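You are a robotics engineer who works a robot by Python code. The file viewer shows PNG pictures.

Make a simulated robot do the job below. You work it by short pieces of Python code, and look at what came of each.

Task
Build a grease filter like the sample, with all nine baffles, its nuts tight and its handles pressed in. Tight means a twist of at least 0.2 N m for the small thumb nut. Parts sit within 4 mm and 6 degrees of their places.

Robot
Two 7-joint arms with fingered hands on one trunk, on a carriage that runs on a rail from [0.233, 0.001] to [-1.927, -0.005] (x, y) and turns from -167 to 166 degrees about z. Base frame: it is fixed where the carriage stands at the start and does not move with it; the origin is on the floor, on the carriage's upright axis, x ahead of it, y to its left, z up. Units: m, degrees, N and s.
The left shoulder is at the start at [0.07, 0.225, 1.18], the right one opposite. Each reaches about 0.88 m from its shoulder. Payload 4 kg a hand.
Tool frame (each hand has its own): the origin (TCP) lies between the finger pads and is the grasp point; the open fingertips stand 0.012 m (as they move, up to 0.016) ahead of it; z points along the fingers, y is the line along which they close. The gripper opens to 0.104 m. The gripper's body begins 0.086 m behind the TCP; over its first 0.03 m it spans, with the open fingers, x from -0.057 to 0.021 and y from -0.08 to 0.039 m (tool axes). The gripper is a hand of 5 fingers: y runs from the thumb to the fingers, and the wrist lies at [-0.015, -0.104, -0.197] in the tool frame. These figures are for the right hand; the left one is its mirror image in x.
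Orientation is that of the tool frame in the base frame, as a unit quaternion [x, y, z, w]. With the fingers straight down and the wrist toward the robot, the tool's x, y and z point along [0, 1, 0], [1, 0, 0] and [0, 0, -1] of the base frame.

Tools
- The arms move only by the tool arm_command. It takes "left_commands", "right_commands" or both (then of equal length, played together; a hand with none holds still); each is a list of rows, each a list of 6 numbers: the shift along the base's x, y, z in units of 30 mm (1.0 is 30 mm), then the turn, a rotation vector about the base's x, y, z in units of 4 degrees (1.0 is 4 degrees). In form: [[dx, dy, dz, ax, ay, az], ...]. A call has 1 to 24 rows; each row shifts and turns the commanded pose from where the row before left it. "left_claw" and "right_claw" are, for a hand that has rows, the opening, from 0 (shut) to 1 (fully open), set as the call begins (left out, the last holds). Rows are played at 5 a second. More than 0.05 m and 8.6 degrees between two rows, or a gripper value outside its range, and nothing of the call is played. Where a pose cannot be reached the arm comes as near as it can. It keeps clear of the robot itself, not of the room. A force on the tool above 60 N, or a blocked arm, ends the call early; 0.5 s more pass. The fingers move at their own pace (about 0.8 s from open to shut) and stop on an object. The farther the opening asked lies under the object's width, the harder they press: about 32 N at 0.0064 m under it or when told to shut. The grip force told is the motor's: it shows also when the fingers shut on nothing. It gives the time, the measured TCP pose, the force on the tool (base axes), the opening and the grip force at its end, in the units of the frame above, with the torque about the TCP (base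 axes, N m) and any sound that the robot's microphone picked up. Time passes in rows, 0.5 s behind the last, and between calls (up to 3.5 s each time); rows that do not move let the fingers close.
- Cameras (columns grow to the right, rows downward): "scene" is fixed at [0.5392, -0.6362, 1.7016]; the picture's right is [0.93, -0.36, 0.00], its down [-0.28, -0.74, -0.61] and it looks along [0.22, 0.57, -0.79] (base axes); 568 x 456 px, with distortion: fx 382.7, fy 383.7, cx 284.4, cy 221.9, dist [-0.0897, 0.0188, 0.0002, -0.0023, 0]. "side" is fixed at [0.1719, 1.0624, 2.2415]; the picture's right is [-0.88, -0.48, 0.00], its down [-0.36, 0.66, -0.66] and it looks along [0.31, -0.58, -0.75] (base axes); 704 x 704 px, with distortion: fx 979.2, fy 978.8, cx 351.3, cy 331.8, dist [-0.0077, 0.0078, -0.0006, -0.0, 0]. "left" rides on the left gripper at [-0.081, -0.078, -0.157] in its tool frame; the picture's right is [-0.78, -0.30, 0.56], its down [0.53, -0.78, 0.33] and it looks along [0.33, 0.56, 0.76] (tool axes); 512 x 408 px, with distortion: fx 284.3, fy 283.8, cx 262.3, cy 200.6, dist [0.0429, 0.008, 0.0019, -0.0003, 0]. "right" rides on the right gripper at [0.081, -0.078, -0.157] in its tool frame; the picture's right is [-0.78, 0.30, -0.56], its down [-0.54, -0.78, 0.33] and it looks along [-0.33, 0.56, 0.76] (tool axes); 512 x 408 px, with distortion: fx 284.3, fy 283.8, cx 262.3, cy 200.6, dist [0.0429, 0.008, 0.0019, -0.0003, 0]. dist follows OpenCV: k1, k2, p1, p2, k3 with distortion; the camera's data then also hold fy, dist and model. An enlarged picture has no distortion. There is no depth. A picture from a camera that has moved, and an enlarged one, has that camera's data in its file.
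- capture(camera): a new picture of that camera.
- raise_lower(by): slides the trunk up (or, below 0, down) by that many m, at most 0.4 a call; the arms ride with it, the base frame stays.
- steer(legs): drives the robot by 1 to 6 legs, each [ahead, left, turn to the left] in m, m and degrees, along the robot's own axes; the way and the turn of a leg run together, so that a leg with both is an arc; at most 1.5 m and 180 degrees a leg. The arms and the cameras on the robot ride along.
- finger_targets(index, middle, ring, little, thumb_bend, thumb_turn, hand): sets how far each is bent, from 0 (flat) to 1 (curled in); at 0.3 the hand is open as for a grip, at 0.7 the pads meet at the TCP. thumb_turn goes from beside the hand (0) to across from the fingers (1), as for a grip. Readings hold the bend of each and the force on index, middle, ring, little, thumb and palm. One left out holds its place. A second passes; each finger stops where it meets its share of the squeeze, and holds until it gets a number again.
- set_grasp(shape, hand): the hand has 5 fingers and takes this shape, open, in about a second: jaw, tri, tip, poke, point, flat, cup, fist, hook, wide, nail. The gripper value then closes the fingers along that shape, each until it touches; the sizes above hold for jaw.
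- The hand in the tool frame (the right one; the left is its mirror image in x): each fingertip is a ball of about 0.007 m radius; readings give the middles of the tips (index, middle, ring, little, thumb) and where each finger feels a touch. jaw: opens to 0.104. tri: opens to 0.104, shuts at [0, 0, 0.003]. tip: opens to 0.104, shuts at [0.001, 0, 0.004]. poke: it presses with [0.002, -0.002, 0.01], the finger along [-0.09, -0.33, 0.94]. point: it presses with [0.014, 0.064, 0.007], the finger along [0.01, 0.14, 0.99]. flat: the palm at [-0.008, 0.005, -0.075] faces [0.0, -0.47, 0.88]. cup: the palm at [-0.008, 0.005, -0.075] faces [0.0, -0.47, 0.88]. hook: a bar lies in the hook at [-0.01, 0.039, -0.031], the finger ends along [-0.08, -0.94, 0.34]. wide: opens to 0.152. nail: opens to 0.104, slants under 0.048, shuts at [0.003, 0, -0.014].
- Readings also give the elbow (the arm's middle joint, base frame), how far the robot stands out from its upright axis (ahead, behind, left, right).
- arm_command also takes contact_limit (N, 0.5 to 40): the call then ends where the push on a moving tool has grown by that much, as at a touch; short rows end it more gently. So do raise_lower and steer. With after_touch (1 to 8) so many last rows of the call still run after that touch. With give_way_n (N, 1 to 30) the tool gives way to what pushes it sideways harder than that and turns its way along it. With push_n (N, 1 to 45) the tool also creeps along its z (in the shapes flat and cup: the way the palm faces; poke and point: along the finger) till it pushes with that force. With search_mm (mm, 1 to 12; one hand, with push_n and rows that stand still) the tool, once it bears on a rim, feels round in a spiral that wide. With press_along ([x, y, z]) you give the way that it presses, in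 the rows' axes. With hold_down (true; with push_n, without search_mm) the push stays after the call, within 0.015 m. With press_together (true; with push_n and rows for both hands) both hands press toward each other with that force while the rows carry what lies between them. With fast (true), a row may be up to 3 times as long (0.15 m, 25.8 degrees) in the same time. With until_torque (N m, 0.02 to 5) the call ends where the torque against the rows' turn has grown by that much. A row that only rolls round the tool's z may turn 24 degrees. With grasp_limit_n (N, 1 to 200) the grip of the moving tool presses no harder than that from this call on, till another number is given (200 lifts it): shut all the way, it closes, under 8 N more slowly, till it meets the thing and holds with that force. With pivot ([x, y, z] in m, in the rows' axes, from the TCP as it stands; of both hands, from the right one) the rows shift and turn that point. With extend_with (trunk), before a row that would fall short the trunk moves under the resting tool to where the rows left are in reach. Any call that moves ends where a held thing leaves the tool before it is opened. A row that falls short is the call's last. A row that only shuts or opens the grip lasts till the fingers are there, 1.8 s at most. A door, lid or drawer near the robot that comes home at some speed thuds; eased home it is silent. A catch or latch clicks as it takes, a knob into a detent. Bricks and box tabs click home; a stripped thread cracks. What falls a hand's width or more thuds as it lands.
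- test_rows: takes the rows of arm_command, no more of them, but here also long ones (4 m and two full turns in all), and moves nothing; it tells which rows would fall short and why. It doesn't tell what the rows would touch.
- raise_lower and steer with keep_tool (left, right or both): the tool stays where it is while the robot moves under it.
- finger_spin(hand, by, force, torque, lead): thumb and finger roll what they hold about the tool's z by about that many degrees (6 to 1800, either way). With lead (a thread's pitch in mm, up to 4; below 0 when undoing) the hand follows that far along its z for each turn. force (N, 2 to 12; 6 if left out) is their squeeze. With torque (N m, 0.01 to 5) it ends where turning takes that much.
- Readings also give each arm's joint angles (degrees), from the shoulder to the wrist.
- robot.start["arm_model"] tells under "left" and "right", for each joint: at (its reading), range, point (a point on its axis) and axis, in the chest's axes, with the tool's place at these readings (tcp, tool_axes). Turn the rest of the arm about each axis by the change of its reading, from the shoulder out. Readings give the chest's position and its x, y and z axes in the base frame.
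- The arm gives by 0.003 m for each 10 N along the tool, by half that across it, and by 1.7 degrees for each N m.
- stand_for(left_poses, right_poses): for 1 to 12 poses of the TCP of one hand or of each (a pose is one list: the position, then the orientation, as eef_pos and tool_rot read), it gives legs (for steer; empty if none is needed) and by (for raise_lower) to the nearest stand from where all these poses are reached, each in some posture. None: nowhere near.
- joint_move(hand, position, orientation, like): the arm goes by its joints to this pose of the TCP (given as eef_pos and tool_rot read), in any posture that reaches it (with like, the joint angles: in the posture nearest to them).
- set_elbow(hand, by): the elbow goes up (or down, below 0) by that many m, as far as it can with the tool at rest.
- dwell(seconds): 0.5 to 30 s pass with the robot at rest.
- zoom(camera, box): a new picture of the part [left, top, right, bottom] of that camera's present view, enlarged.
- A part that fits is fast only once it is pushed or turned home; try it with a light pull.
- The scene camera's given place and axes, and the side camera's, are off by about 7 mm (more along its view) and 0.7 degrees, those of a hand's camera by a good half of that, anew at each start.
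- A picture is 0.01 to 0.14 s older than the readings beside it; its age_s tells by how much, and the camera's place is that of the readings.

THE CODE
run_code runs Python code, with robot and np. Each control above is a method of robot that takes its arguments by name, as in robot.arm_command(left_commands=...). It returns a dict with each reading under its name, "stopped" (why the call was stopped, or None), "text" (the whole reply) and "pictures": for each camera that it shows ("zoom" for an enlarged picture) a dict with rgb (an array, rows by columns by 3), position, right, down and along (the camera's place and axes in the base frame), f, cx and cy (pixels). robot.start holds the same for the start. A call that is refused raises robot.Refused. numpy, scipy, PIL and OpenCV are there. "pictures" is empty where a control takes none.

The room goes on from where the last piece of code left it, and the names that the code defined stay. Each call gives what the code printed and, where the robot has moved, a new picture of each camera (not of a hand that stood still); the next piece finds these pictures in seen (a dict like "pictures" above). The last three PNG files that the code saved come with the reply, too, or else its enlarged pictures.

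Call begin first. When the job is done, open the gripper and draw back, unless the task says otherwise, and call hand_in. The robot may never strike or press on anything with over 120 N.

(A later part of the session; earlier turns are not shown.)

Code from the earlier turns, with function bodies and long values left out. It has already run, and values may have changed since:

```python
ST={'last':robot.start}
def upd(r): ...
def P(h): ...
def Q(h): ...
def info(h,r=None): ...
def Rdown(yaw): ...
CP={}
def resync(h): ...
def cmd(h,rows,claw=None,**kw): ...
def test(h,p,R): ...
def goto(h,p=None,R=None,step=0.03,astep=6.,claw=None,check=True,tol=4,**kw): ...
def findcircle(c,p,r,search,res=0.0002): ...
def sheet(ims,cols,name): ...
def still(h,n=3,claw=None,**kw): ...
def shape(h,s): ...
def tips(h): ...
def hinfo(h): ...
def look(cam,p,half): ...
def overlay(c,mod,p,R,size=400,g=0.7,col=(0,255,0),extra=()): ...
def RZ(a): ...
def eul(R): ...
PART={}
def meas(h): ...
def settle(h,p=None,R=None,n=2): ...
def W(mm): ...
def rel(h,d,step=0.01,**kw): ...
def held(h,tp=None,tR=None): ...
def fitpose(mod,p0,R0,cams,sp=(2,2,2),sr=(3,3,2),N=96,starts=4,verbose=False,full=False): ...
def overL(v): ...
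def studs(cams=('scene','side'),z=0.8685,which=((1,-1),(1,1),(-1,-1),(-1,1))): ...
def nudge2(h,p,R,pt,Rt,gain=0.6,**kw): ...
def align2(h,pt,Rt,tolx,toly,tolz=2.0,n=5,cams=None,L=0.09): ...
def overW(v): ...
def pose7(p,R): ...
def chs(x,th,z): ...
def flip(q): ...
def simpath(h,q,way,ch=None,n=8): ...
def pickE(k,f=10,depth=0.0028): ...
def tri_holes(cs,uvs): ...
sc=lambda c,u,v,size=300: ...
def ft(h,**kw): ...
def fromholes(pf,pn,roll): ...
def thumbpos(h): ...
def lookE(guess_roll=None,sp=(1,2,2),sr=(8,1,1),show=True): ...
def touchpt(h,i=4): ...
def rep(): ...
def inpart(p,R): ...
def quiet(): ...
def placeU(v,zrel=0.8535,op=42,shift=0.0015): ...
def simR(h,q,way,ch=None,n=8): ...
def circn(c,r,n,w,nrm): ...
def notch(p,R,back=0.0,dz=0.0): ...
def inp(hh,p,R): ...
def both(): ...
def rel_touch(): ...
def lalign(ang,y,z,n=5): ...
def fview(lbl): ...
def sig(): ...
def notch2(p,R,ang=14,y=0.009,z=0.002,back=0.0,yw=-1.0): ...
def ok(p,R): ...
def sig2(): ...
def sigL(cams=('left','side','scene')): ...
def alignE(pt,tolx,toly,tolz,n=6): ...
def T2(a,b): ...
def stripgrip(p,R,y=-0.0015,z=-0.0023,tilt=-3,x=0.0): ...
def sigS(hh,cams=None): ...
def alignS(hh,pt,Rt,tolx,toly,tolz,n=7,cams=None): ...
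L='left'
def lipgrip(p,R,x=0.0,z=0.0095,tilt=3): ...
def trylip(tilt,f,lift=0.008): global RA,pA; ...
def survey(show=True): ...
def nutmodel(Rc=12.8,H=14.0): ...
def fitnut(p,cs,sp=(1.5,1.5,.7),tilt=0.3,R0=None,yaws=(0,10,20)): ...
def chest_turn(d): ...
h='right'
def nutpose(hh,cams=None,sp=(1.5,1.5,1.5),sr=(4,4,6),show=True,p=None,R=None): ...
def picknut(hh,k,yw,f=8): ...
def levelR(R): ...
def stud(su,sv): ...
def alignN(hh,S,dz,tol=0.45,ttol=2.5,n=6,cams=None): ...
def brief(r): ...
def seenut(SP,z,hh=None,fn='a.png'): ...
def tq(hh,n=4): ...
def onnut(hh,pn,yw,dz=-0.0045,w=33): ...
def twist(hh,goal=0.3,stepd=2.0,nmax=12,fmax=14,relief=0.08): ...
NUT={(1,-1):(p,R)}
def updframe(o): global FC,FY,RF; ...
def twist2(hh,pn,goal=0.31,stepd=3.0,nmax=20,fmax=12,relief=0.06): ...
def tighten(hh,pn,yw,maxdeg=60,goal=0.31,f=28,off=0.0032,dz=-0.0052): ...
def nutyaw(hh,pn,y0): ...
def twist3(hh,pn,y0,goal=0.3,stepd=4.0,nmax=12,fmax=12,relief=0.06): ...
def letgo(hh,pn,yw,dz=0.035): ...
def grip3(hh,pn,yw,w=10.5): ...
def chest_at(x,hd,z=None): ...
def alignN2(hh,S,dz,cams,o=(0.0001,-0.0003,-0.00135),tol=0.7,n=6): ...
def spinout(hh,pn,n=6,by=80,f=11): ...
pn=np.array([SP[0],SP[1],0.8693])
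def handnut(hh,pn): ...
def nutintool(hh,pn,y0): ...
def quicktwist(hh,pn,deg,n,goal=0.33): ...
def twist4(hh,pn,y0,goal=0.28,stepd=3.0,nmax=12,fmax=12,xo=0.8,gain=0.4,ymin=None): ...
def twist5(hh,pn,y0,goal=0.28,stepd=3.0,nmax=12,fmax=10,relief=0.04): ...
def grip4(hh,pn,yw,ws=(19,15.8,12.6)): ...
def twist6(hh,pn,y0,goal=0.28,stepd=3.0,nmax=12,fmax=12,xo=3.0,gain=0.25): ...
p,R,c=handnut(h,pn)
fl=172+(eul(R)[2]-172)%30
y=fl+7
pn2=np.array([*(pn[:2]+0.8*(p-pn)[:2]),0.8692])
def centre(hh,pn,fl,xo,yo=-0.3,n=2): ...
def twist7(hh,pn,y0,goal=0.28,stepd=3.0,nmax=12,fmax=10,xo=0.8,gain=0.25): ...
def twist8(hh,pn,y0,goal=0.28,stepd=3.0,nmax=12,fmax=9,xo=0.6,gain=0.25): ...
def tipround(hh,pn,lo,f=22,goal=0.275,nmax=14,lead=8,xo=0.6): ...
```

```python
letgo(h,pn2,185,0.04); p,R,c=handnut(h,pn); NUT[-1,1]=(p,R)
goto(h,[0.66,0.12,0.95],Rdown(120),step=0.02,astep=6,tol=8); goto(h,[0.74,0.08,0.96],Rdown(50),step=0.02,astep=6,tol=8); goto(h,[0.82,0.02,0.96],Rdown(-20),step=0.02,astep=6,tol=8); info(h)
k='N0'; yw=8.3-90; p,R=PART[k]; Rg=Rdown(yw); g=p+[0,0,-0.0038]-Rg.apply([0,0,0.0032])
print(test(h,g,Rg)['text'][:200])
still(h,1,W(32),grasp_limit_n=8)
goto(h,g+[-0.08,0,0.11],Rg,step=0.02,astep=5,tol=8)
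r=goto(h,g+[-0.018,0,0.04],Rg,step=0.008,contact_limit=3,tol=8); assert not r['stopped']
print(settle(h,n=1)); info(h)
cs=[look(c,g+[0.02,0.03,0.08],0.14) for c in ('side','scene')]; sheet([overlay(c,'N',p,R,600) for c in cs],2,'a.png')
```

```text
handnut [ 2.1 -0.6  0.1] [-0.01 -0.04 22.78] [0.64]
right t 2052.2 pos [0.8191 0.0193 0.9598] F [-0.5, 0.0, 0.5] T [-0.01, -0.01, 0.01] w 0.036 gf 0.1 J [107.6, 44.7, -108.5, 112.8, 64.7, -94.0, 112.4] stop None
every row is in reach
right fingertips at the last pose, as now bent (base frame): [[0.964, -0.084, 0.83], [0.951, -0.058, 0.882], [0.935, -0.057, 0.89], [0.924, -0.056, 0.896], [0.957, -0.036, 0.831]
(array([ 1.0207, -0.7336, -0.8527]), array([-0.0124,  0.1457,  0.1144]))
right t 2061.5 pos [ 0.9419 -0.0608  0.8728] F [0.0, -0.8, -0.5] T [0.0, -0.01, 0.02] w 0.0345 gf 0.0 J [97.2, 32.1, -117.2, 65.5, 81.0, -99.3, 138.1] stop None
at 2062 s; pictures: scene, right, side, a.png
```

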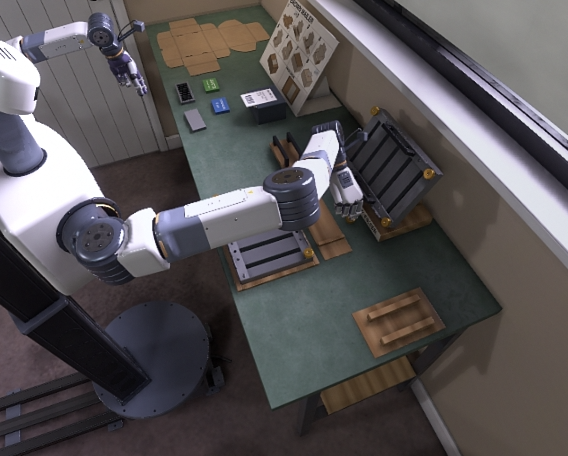

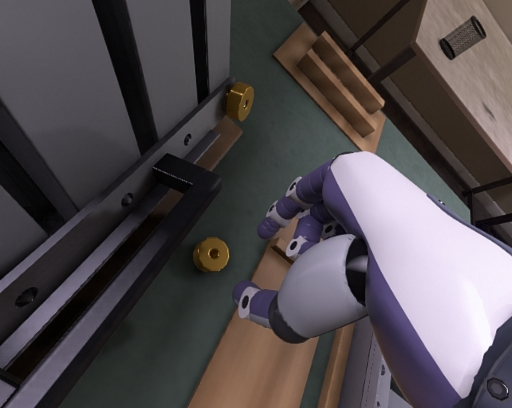

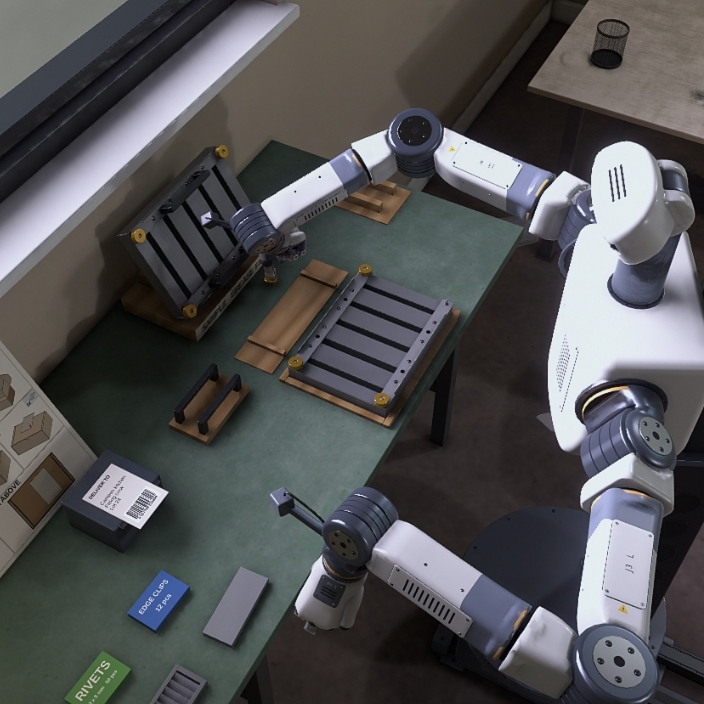

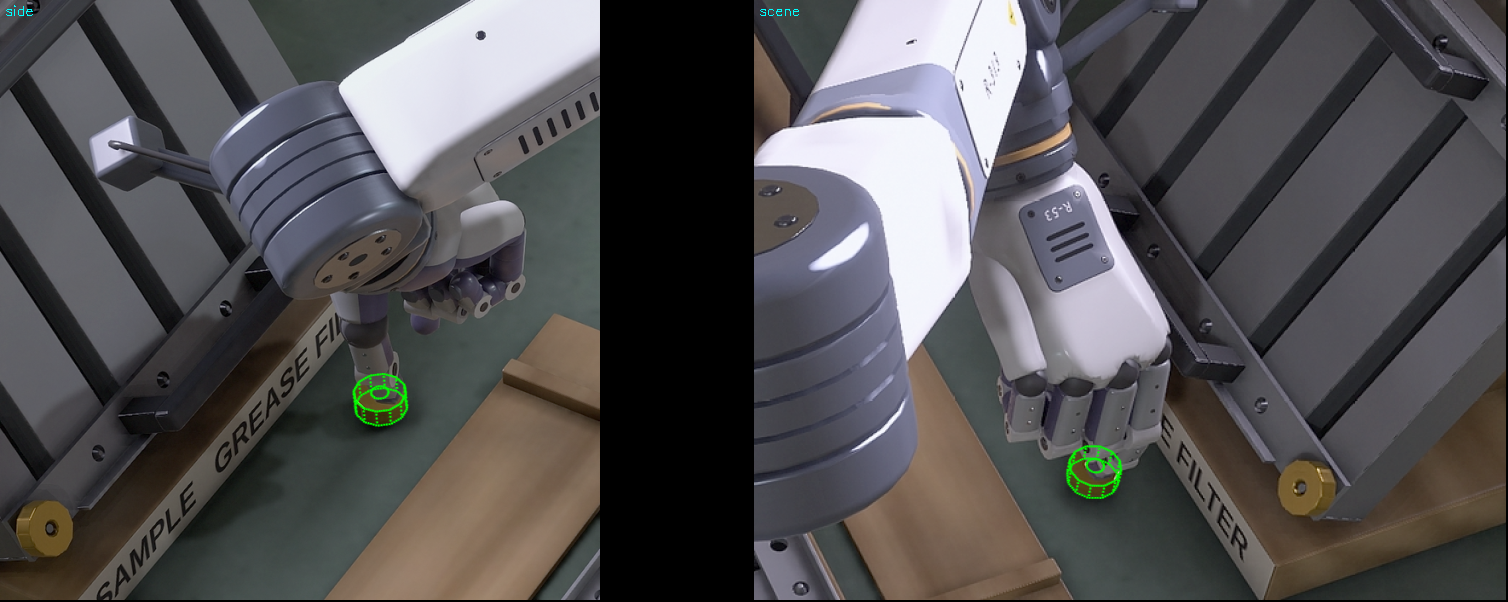

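```python
yw=-85.5; Rg=Rdown(yw); g=p+[0,0,-0.0038]-Rg.apply([0,0,0.0032])
r=goto(h,g+[-0.004,0,0.02],Rg,step=0.004,astep=1.5,contact_limit=2,tol=8); assert not r['stopped']
r=goto(h,g+[0,0,0.018],Rg,step=0.002,contact_limit=2,tol=8); assert not r['stopped']
print(settle(h,n=2)); info(h)
c=look(h,p,0.028); pp,RR,q=fitpose('N',p,R,[c],(2,2,0.3),(0.3,0.3,2),starts=3,full=True); print((pp-p)*1000,q)
PART['N0h']=(np.array([*(p[:2]+0.8*(pp-p)[:2]),p[2]]),R)
p,R=picknut(h,'N0h',yw); info(h)
```

```text
(array([-0.3552,  0.1986,  0.8444]), array([-0.0703, -0.0109, -0.2483]))
right t 2066.8 pos [ 0.9588 -0.0606  0.8521] F [-0.2, 0.1, 0.5] T [-0.01, 0.01, 0.01] w 0.0345 gf 0.1 J [93.1, 28.3, -116.4, 55.2, 81.3, -98.4, 136.7] stop None
[-0.8605  0.393   0.0301] [0.7314]
right tips in part [[0.3, -24.5, -5.5], [-7.1, 4.6, 45.6], [3.3, 22.5, -4.0]] touch [None, None, None] ff [0.0, 0.0, 0.0, 0.0, 0.0, 0.0]
right tips in part [[0.8, -18.4, -5.2], [-7.1, 2.6, 56.3], [2.4, 17.0, -3.4]] touch [[0.2, -14.5, -4.0], None, [2.2, 10.6, -2.9]] ff [6.8, 0.0, 0.0, 0.0, 6.8, 0.0]
  nut [ 0.96   -0.0608  0.8468] [ 1.21 -1.84  8.01] [0.7 0.4 0.2] in tool [-1.1  0.4 -1.9]
right tips in part [[0.1, -17.1, -5.6], [-6.0, 4.3, 56.7], [1.4, 18.3, -4.6]] touch [[0.3, -12.9, -5.2], None, [1.6, 12.8, -4.3]] ff [6.9, 0.0, 0.0, 0.1, 6.8, 0.1]
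right t 2072.4 pos [ 0.9608 -0.0611  0.8449] F [-0.4, -0.1, -0.8] T [0.02, -0.01, 0.0] w 0.0231 gf 8.0 J [91.8, 27.8, -116.4, 54.3, 81.0, -97.4, 136.8] stop None
at 2072 s; pictures: scene, right, side, a.png
```

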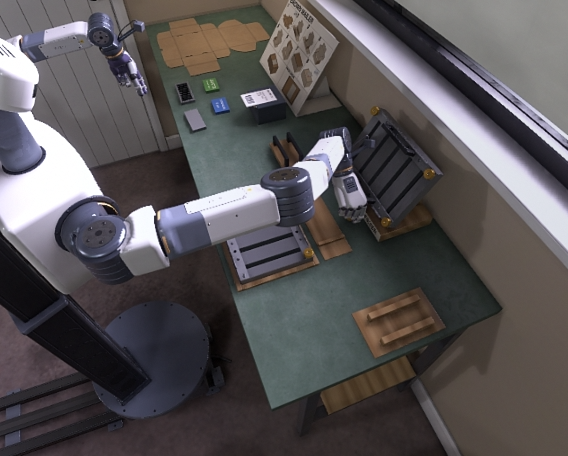

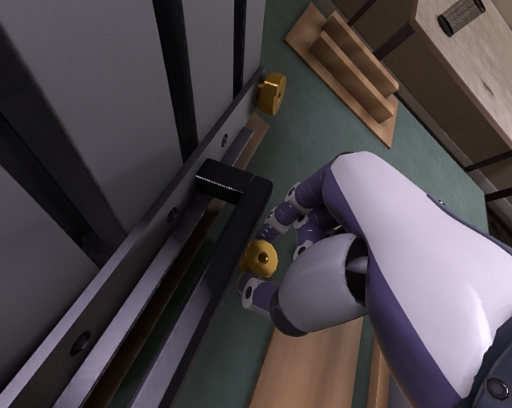

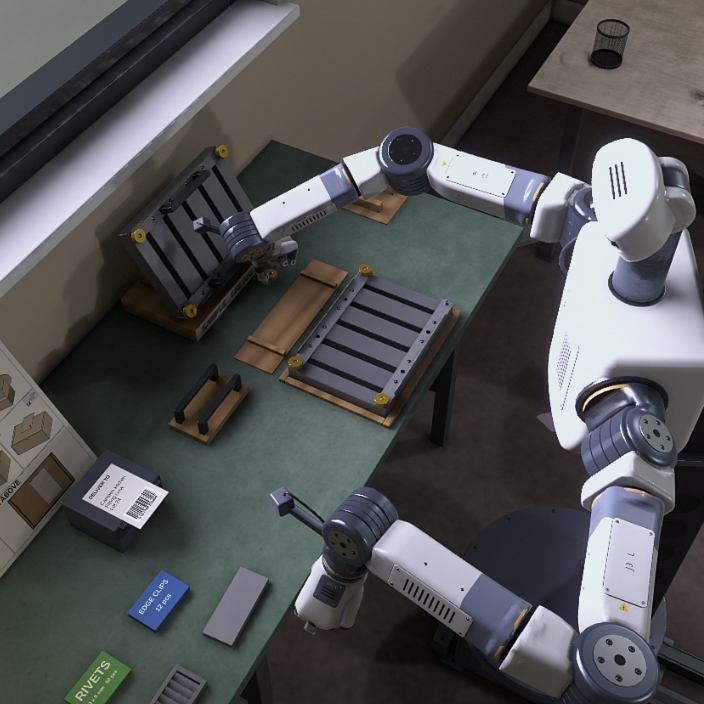

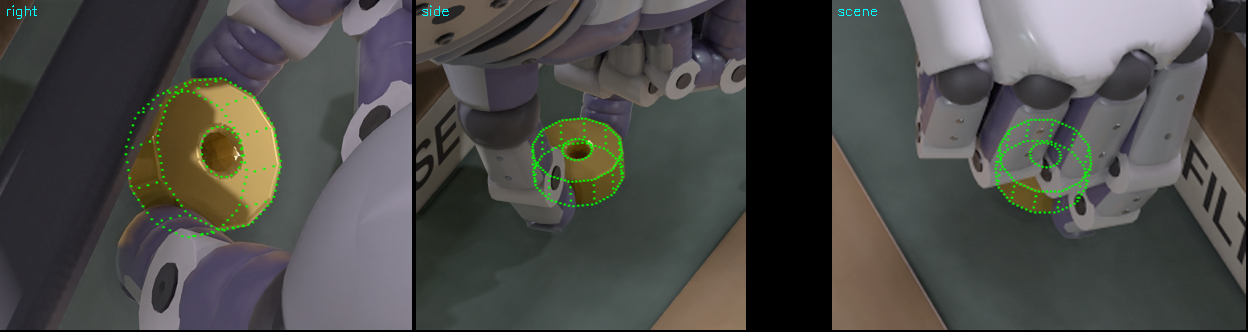

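```python
rel(h,[-0.03,0,0.03],0.008,contact_limit=3,tol=8); goto(h,[0.86,-0.04,0.95],Rdown(-70),step=0.02,astep=4,tol=8); goto(h,[0.78,0.06,0.96],Rdown(10),step=0.02,astep=5,tol=8)
goto(h,[0.72,0.10,0.96],Rdown(70),step=0.02,astep=5,tol=8); goto(h,[0.66,0.10,0.96],Rdown(150),step=0.02,astep=5,tol=8); info(h)
r=upd(robot.steer(legs=[[0,0,-25]])); print(r['stopped'],r['robot x, y, heading']); resync(h); resync(L); info(h); info(L)
o=studs(); updframe(o); SP=stud(-1,-1)
goto(h,SP+[0,0,0.06],Rdown(185),step=0.02,astep=5,tol=8); goto(h,SP+[0,0,0.042],Rdown(185),step=0.008,tol=8); print(settle(h,n=2))
pp,RR=held(h,*meas(h)); p,R=nutpose(h,p=pp,R=RZ(eul(RR)[2]),sp=(1.5,1.5,0.4)); inp(h,p,R); info(h)
cs=look(h,SP,0.016)
for z,rad in((0.8685,0.0022),(0.8555,0.0042)):
    o=findcircle(cs,np.array([SP[0],SP[1],z]),0.003,rad,0.00012); print(z,rad,None if o is None else ((o[0]-SP)[:2]*1000,o[1]))
```

```text
right t 2086.8 pos [0.6606 0.0994 0.9597] F [1.1, -0.8, -0.5] T [0.01, -0.04, -0.03] w 0.022 gf 7.9 J [97.5, 42.5, -96.8, 102.4, 129.9, -73.0, -71.7] stop None
None [0.2228, -0.0005, 0.7]
right t 2088.6 pos [ 0.662  -0.0925  0.96  ] F [0.8, 0.6, -0.7] T [-0.02, -0.02, 0.02] w 0.022 gf 8.4 J [97.4, 42.5, -96.8, 102.5, 129.8, -72.9, -71.6] stop None
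left t 2088.6 pos [0.6908 0.3839 0.9975] F [0.1, 0.1, 0.4] T [-0.04, -0.01, -0.02] w 0.0312 gf 0.1 J [120.5, 78.9, -110.7, 112.0, -91.1, 88.1, -79.6] stop None
(1, -1)  sc(0.5,-2.0|1.2) si(0.4,-1.6|1.4)
(1, 1) 
(-1, -1)  sc(0.7,-1.1|0.5) si(0.5,-0.8|0.8)
(-1, 1)  sc(2.0,-1.4|1.3) si(2.0,-1.0|1.5)
frame [ 0.7019 -0.0089] 0.09428590649609575
(array([ 0.459 , -1.9611,  0.4094]), array([ 0.0191, -0.004 , -0.0001]))
  nut [ 0.6147 -0.1445  0.9125] [ -1.56  -2.81 -82.13] [0.6 0.4 0.7] in tool [-1.5 -0.2 -1.6]
right tips in part [[0.7, -17.4, -6.2], [-4.2, 1.7, 57.9], [1.6, 17.3, -5.4]] touch [[0.7, -12.3, -4.5], None, [1.8, 11.6, -4.0]] ff [6.8, 0.0, 0.1, 0.0, 6.6, 0.1]
right t 2094.6 pos [ 0.6146 -0.1459  0.9105] F [0.6, -0.1, -0.5] T [0.01, -0.01, 0.0] w 0.0223 gf 7.4 J [91.8, 36.7, -98.1, 104.4, 122.6, -99.8, -116.2] stop None
0.8685 0.0022 (array([ 0.6007, -1.2491]), np.float64(0.59907831195411))
0.8555 0.0042 (array([-1.1409, -2.3334]), np.float64(0.774829319195844))
at 2095 s; pictures: scene, right, left, side, a.png
```

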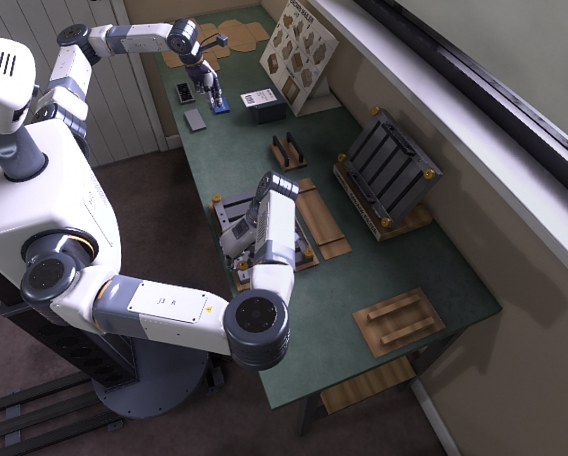

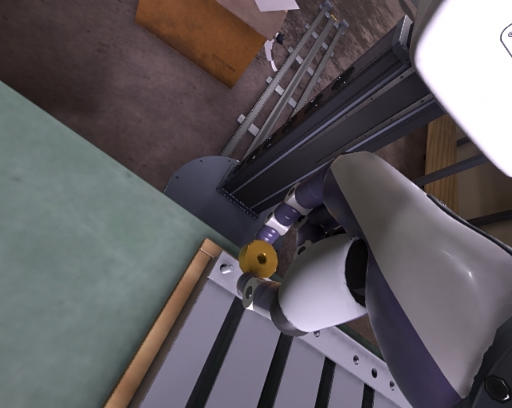

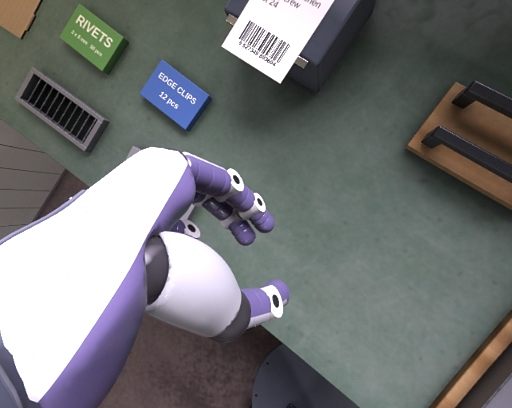

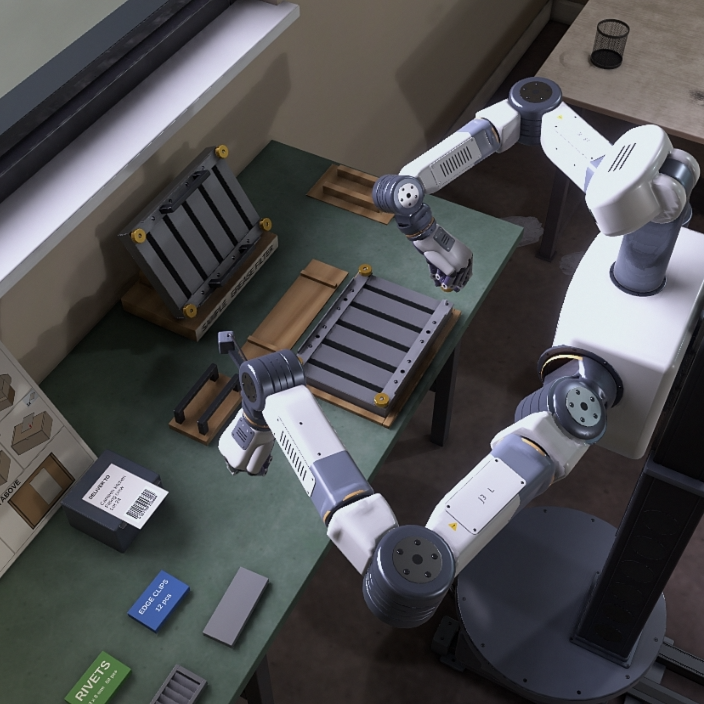

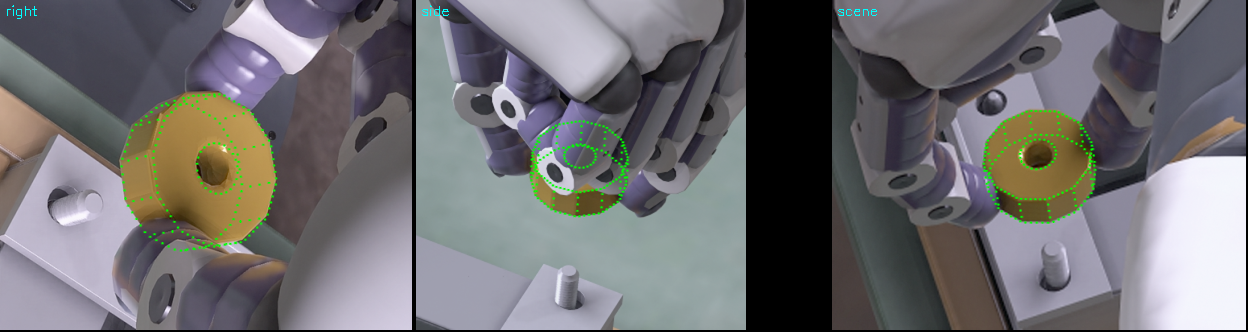

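```python
o=studs(which=((-1,-1),)); SP[:2]+=o[-1,-1]; print(SP)
p,R=alignN2(h,SP,0.005,['side','scene'],o=(-0.0012,0,-0.0016))
z0=meas(h)[0][2]
r=rel(h,[0,0,-0.017],0.0015,contact_limit=2.5); still(h,2); info(h); print('went',(z0-meas(h)[0][2])*1000)
p,R=seenut(SP,0.8733,h); inp(h,p,R); print((p-SP)*1000)
```

```text
(-1, -1)  sc(0.1,-0.2|0.5) si(-0.1,0.2|0.8)
[ 0.6142 -0.144   0.8685]
  nut [ 0.6145 -0.1444  0.9126] [  1.93  -2.02 -83.22] [0.4 0.8] in tool [-1.7  0.  -1.7]
  err [ 0.5 -0.5 25.1]
  nut [ 0.6135 -0.1434  0.8879] [  2.48  -1.29 -83.4 ] [0.4 0.7] in tool [-0.6 -0.  -2.3]
  err [-0.4  0.5  0.4]
STOPPED stopped in row 12 (right hand): the force on the tool changed by as much as was asked; the commanded pose now lies on the row's line, as far along as the tool got
right t 2100.2 pos [ 0.6142 -0.1446  0.8713] F [0.9, -0.1, 0.9] T [-0.03, 0.03, 0.03] w 0.0219 gf 7.8 J [87.5, 36.1, -99.4, 103.3, 118.3, -97.3, -117.7] stop None
went 14.593188032732684
  nut [ 0.6143 -0.1441  0.8734] [-1.04 -0.2   7.49] [0.41 0.6  0.55]
right tips in part [[-17.4, -0.1, -6.4], [3.6, 6.9, 56.8], [18.5, -1.4, -4.1]] touch [[-12.2, 0.5, -6.5], None, [11.8, -0.8, -5.2]] ff [6.2, 0.0, 0.0, 0.0, 6.9, 0.1]
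[ 0.0613 -0.048   4.8963]
at 2100 s; pictures: scene, right, side, a.png
```

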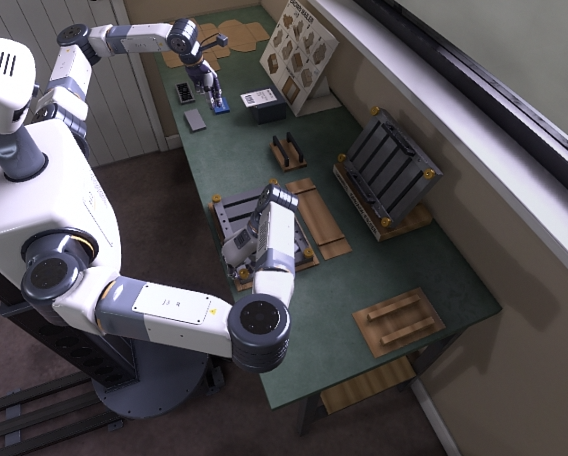

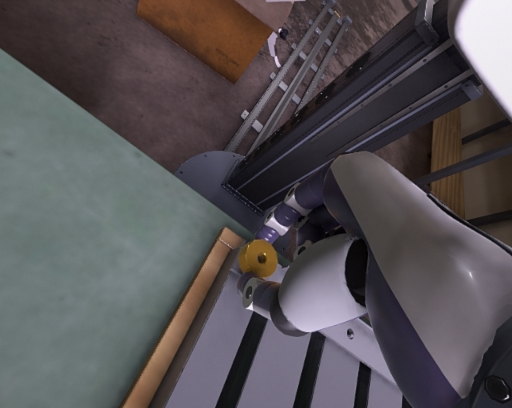

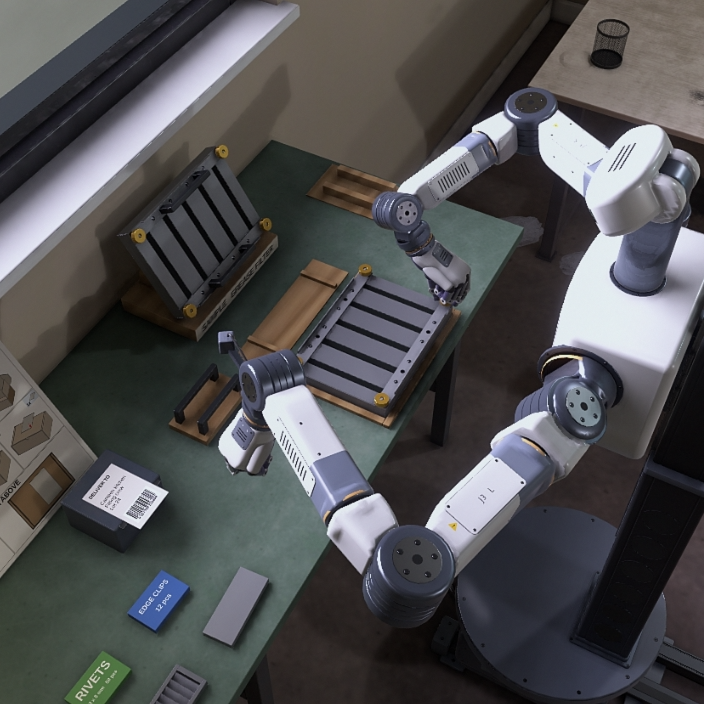

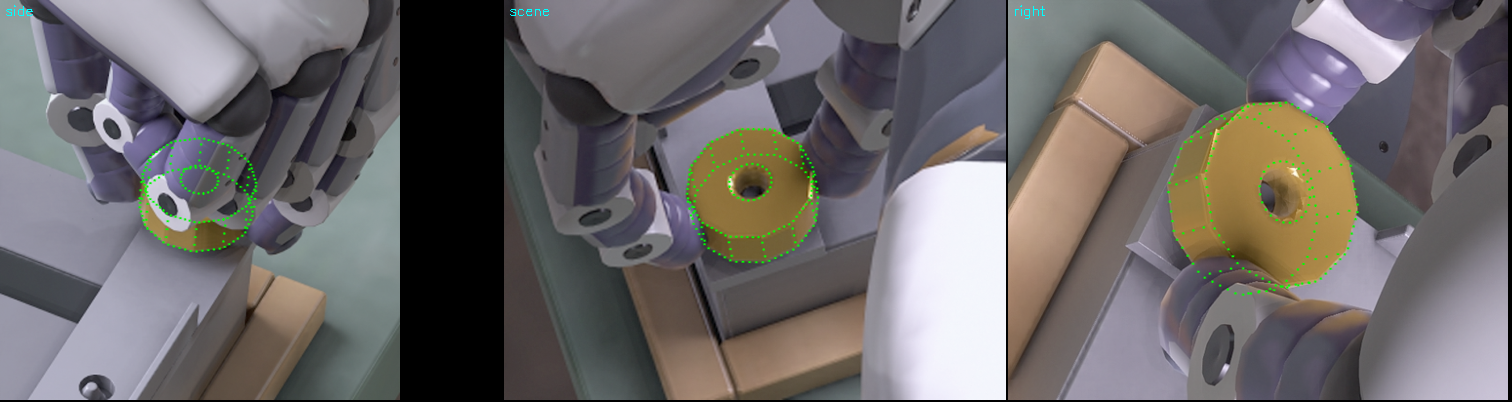

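```python
r=upd(robot.finger_spin(hand=h,by=1080,force=6,lead=1.1)); brief(r); resync(h); info(h,r); print(eul(Q(h)*Rdown(0).inv()))
still(h,2); p,R=seenut(SP,0.8697,h); inp(h,p,R)
if not r['stopped']:
    still(h,1,grasp_limit_n=200); pn=np.array([SP[0],SP[1],0.8693]); spinout(h,pn); p,R=seenut(SP,0.8694,h)
```

```text
time: 2153.7 | fingers rolled: 1078.0 | strokes: 27
right t 2153.7 pos [ 0.6138 -0.1457  0.8665] F [0.1, -0.8, 0.0] T [0.0, -0.02, -0.01] w 0.0303 gf 0.0 J [87.2, 35.9, -99.5, 103.2, 117.9, -97.1, -117.7] stop None
[   0.      0.   -174.97]
  nut [ 0.6144 -0.1458  0.8687] [-0.46 -0.17 14.05] [0.27 0.2  0.65]
right tips in part [[-22.1, 4.5, -7.6], [4.9, 8.6, 44.8], [21.0, -2.8, -5.2]] touch [None, None, None] ff [0.0, 0.0, 0.1, 0.0, 0.0, 0.0]
time: 2165.6 | fingers rolled: 79.0 | strokes: 4
   wrist -174.97 pos [-0.5 -1.8 -2.8]
time: 2173.1 | fingers rolled: 60.0 | strokes: 2 | stopped: it turns too hard, or the strokes slip, at about 0.22 N m
   wrist -174.97 pos [-0.5 -1.9 -2.9]
  nut [ 0.6142 -0.1452  0.8709] [-1.2  -0.23  7.51] [0.3  0.16 0.61]
at 2173 s; pictures: scene, right, side, a.png
```

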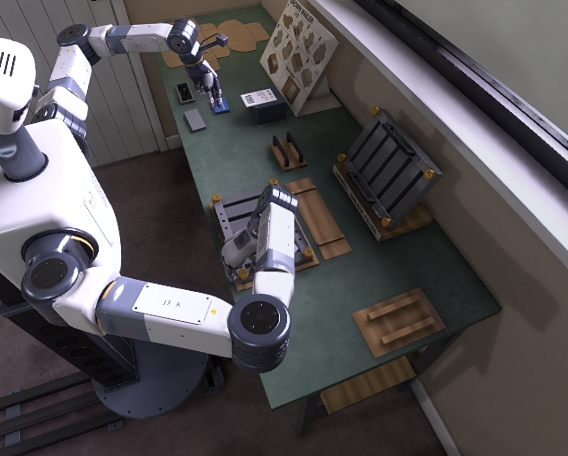

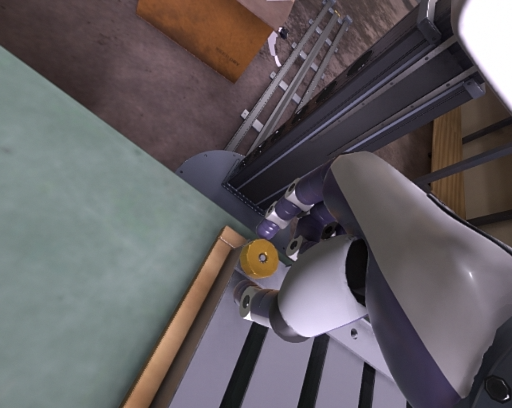

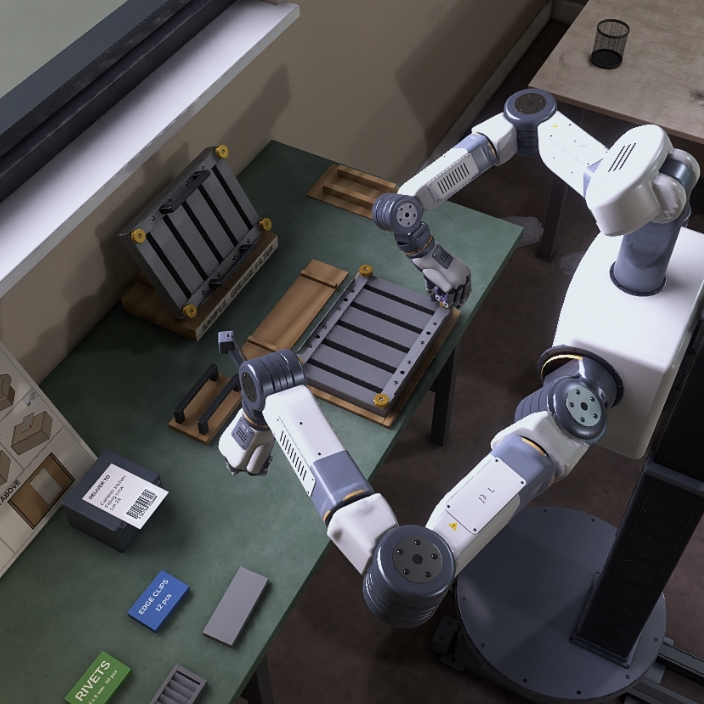

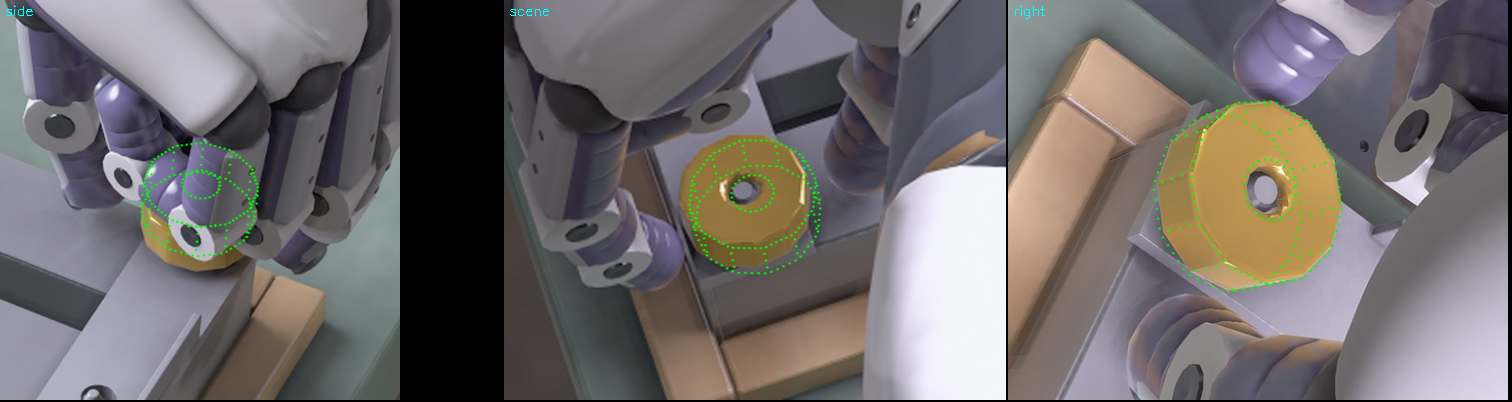

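```python
pn=np.array([0.6135,-0.1438,0.8692]); o=tipround(h,pn,180)
```

```text
handnut [-1.2  1.4  0.1] [ 0.11 -0.16  8.38] [0.68]
right tips in part [[24.7, -0.6, -5.0], [-2.3, -9.2, 45.7], [-23.6, -1.3, -4.0]] touch [None, None, None] ff [0.0, 0.1, 0.1, 0.0, 0.1, 0.0]
centre (array([ 0.3715, -0.7891, -1.3131]), np.float64(-170.94), np.float64(0.6595043274301352))
(array([0.   , 0.005, 0.105]), array([0.8, 0.2, 0.2])) [20.7, 0.0, 0.0, 0.0, 21.8, 0.1]
0 hand -168 nut 7.2 Tn 0.112 o [ 0.3 -0. ] Ft [-1.6 -2.4 -0.2] x [ 1.7 -1.3] y [ 15.4 -17.3] ff 20.6 23.4
slip -0.039 [-14.1 -15.8   8.6] [[1.0, 13.100000000000001, 3.6], [4.3, -1.6, -0.9]]
at 2197 s; pictures: scene, right, left, side, a.png
```

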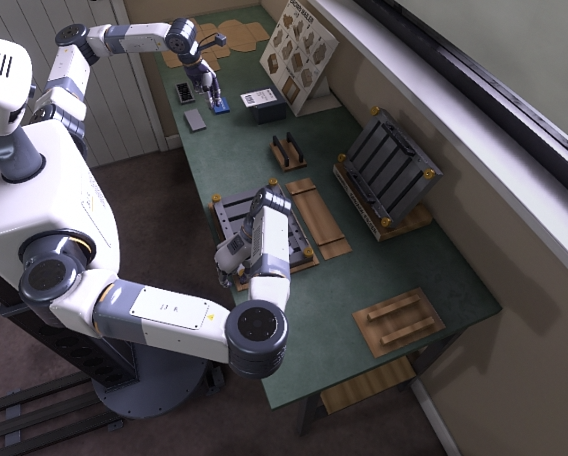

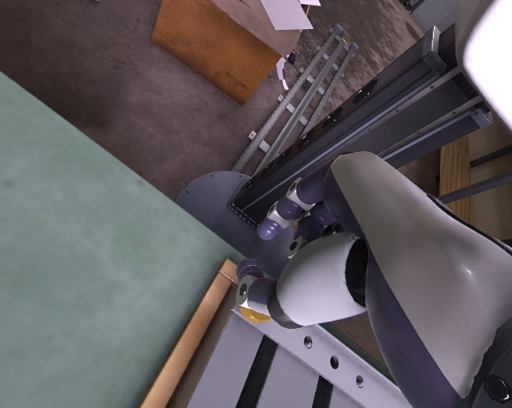

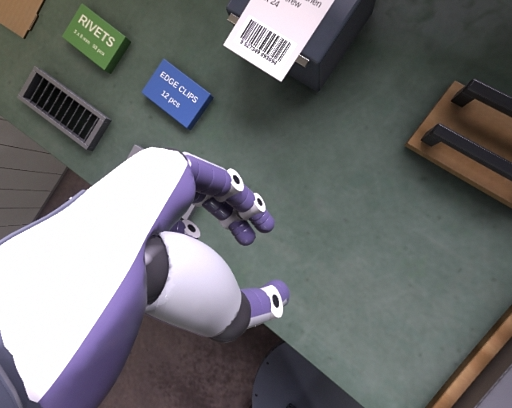

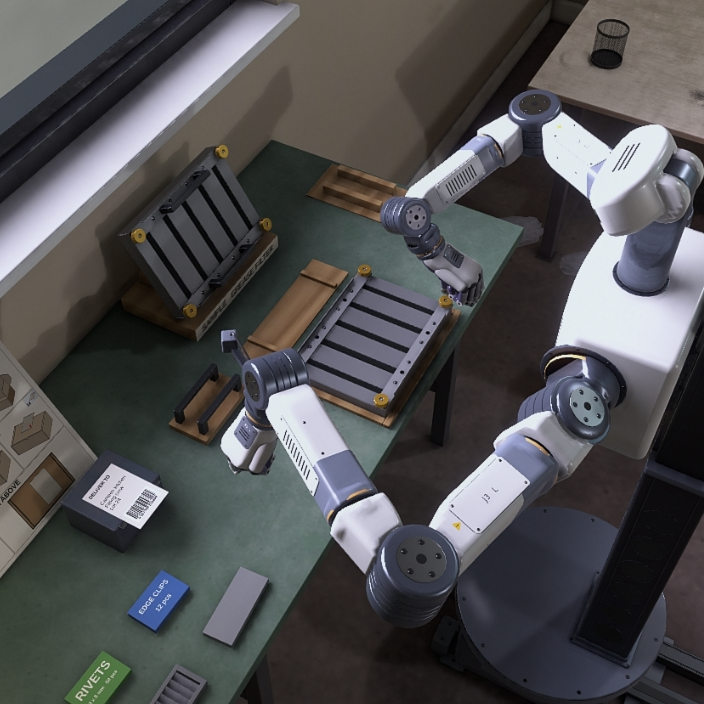

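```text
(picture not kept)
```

```python
info(h); hinfo(h); print(meas(h)[0],CP[h][0])
ft(h,thumb_bend=0.70); info(h); hinfo(h); print(meas(h)[0],CP[h][0])
```

```text
right t 2197.0 pos [ 0.5932 -0.1573  0.8698] F [-21.8, -13.6, 7.4] T [0.01, -0.06, -0.13] w 0.0415 gf 0.1 J [86.2, 37.0, -99.0, 106.0, 117.6, -100.0, -117.7] stop None
tip w 0.0415 gf 0.1 bend [0.57, 0.93, 0.95, 0.96, 0.46, 0.99] ff [0.0, 0.1, 0.0, 0.1, 23.4, 0.1] tips [[-0.4, 22.9, 3.6], [-9.6, -3.8, -48.0], [-25.3, -7.1, -54.7], [-35.9, -8.3, -61.9], [3.5, -10.4, -0.2]]
[ 0.5947 -0.1577  0.8699] [ 0.5932 -0.1573  0.8698]
right t 2199.3 pos [ 0.6042 -0.1577  0.8679] F [2.5, -10.1, 2.1] T [0.0, 0.01, -0.02] w 0.0059 gf 6.2 J [86.2, 36.6, -98.9, 104.8, 116.9, -100.0, -118.3] stop None
fingers w 0.0059 gf 6.2 bend [0.57, 0.93, 0.95, 0.96, 0.76, 1.0] ff [0.0, 0.0, 0.0, 0.1, 11.1, 0.0] tips [[-0.4, 22.9, 3.6], [-9.6, -3.8, -48.0], [-25.3, -7.1, -54.7], [-35.9, -8.3, -61.9], [1.8, 3.0, -0.5]]
[ 0.6048 -0.1575  0.8683] [ 0.5932 -0.1573  0.8698]
at 2199 s; pictures: scene, right, left, side
```

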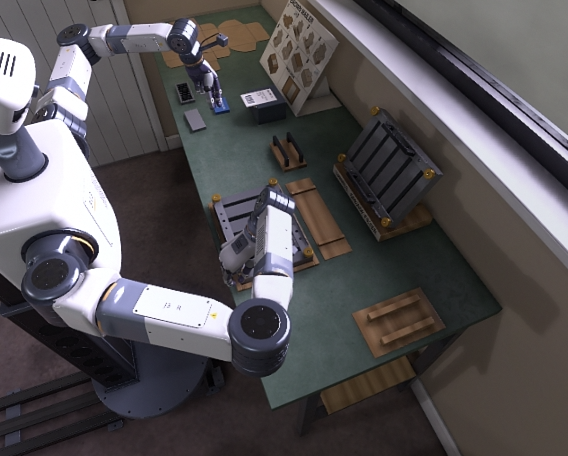

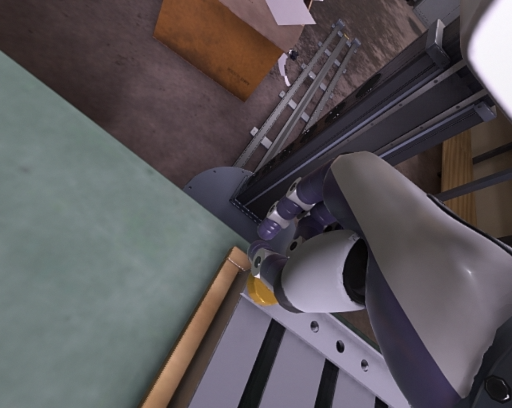

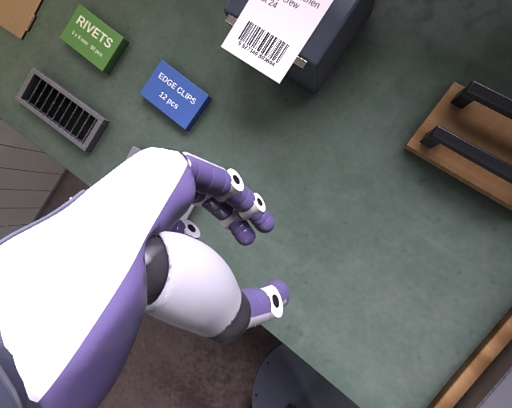

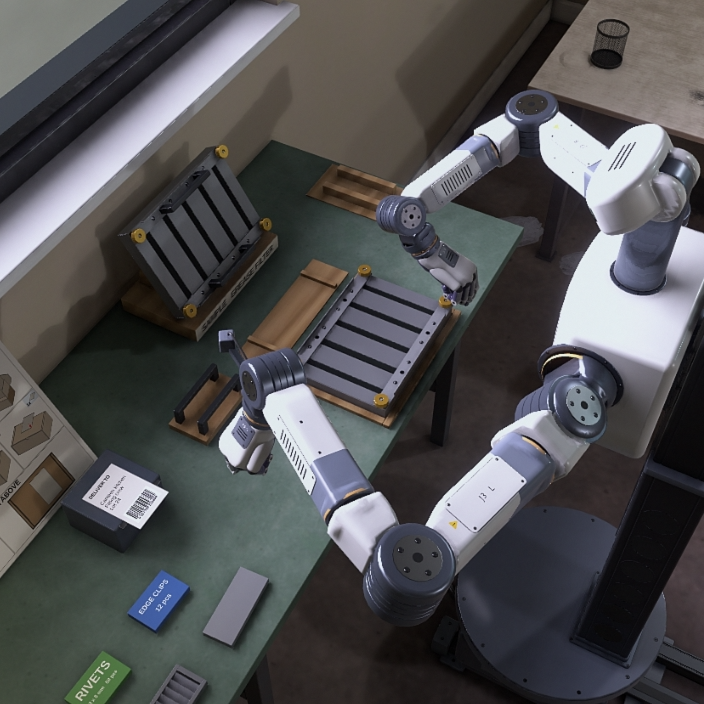

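```python
resync(h)
r=cmd(h,[[-0.05,-0.2,0.03,0,0,0]]*3); info(h)
r=cmd(h,[[0,-0.05,0.25,0,0,0]]*6); info(h)
if r['stopped']: r=cmd(h,[[0,0,0.25,0,0,0]]*4); info(h)
print(meas(h)[0])
```

```text
right t 2200.3 pos [ 0.6018 -0.1618  0.8695] F [-0.7, -0.2, 0.8] T [-0.02, 0.04, -0.01] w 0.0073 gf 0.0 J [86.1, 38.3, -98.5, 105.9, 116.4, -100.0, -119.7] stop None
right t 2202.1 pos [ 0.6033 -0.172   0.9147] F [-0.3, -0.1, -0.1] T [-0.03, 0.01, 0.02] w 0.0078 gf 0.1 J [89.8, 40.3, -96.0, 107.5, 120.5, -103.8, -118.5] stop None
[ 0.6032 -0.172   0.915 ]
at 2202 s; pictures: scene, right, side
```

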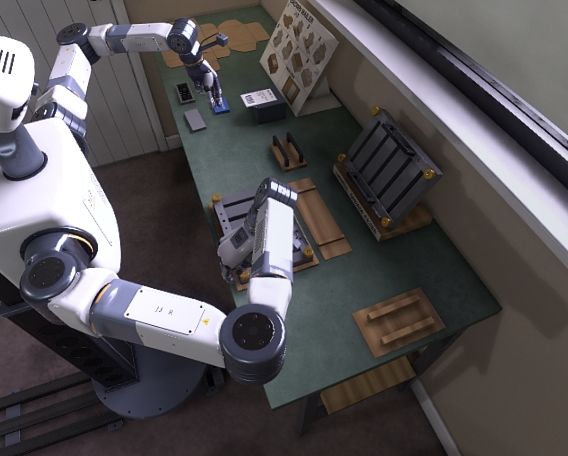

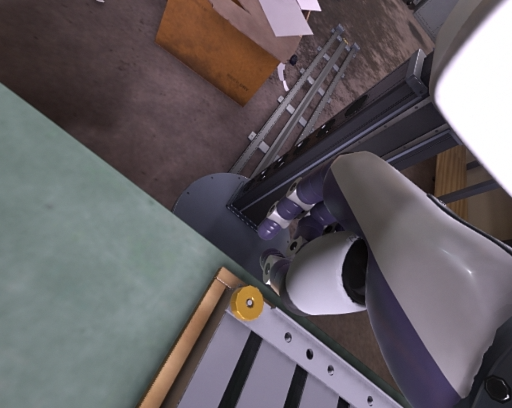

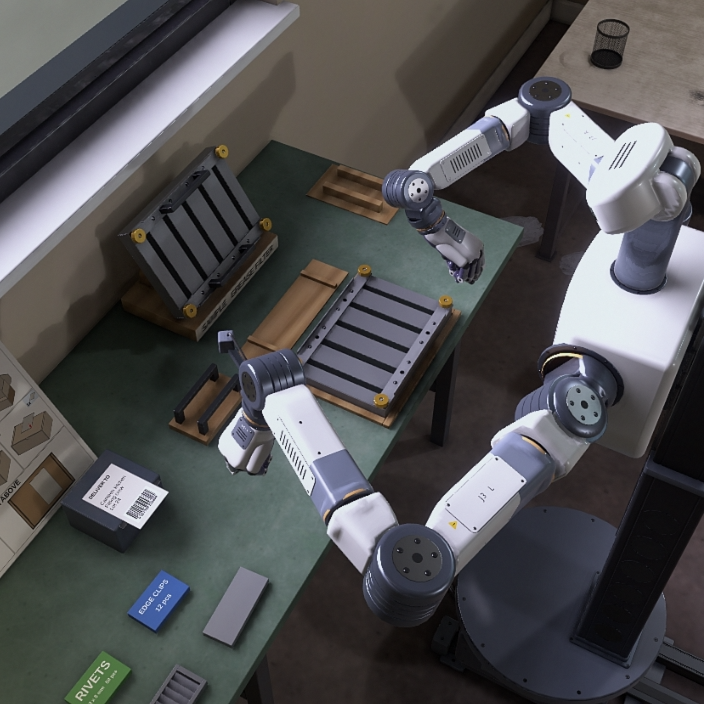

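```python
shape(h,'tip'); still(h,4,W(33)); resync(h); print(settle(h,n=1))
o=studs(); updframe(o); survey(); 
p,R,c=handnut(h,np.array([*stud(-1,-1)[:2],0.8692])); p,R=seenut(stud(-1,-1),0.8692,h,'b.png')
```

```text
(array([-0.1285,  0.0619,  0.2364]), array([-0.0562, -0.0112, -0.0369]))
(1, -1)  sc(0.2,1.8|1.3)
(1, 1) 
(-1, -1)  sc(0.4,1.6|1.4) si(0.2,2.0|1.5)
(-1, 1)  sc(0.2,1.4|1.3) si(0.1,1.8|1.6)
frame [ 0.7021 -0.0072] 0.13219611024560257
near [[-0.4, -0.7, -0.4], [-1.0, -0.7, -0.1]] [  0.06  -0.06 -89.99]
far [[0.0, -0.1, -0.3], [1.1, -0.1, -0.4]] [-0.14  0.   89.92]
E 0.135 [-1.5 -0.8 -0.9] [   0.18    0.1  -179.69] [1.  0.6 0.4 0.2]
E -0.135 [0.4 0.7 1.5] [-6.81 -0.04  0.29] [0.6 0.6 0.1 0.2]
  handnut [-3.1  2.7  0.1] [-0.08 -0.21 13.7 ] [0.28]
  nut [ 0.6143 -0.1424  0.8693] [ 0.68 -0.15 15.64] [0.7  0.55 0.24]
at 2206 s; pictures: scene, right, side, a.png, b.png
```

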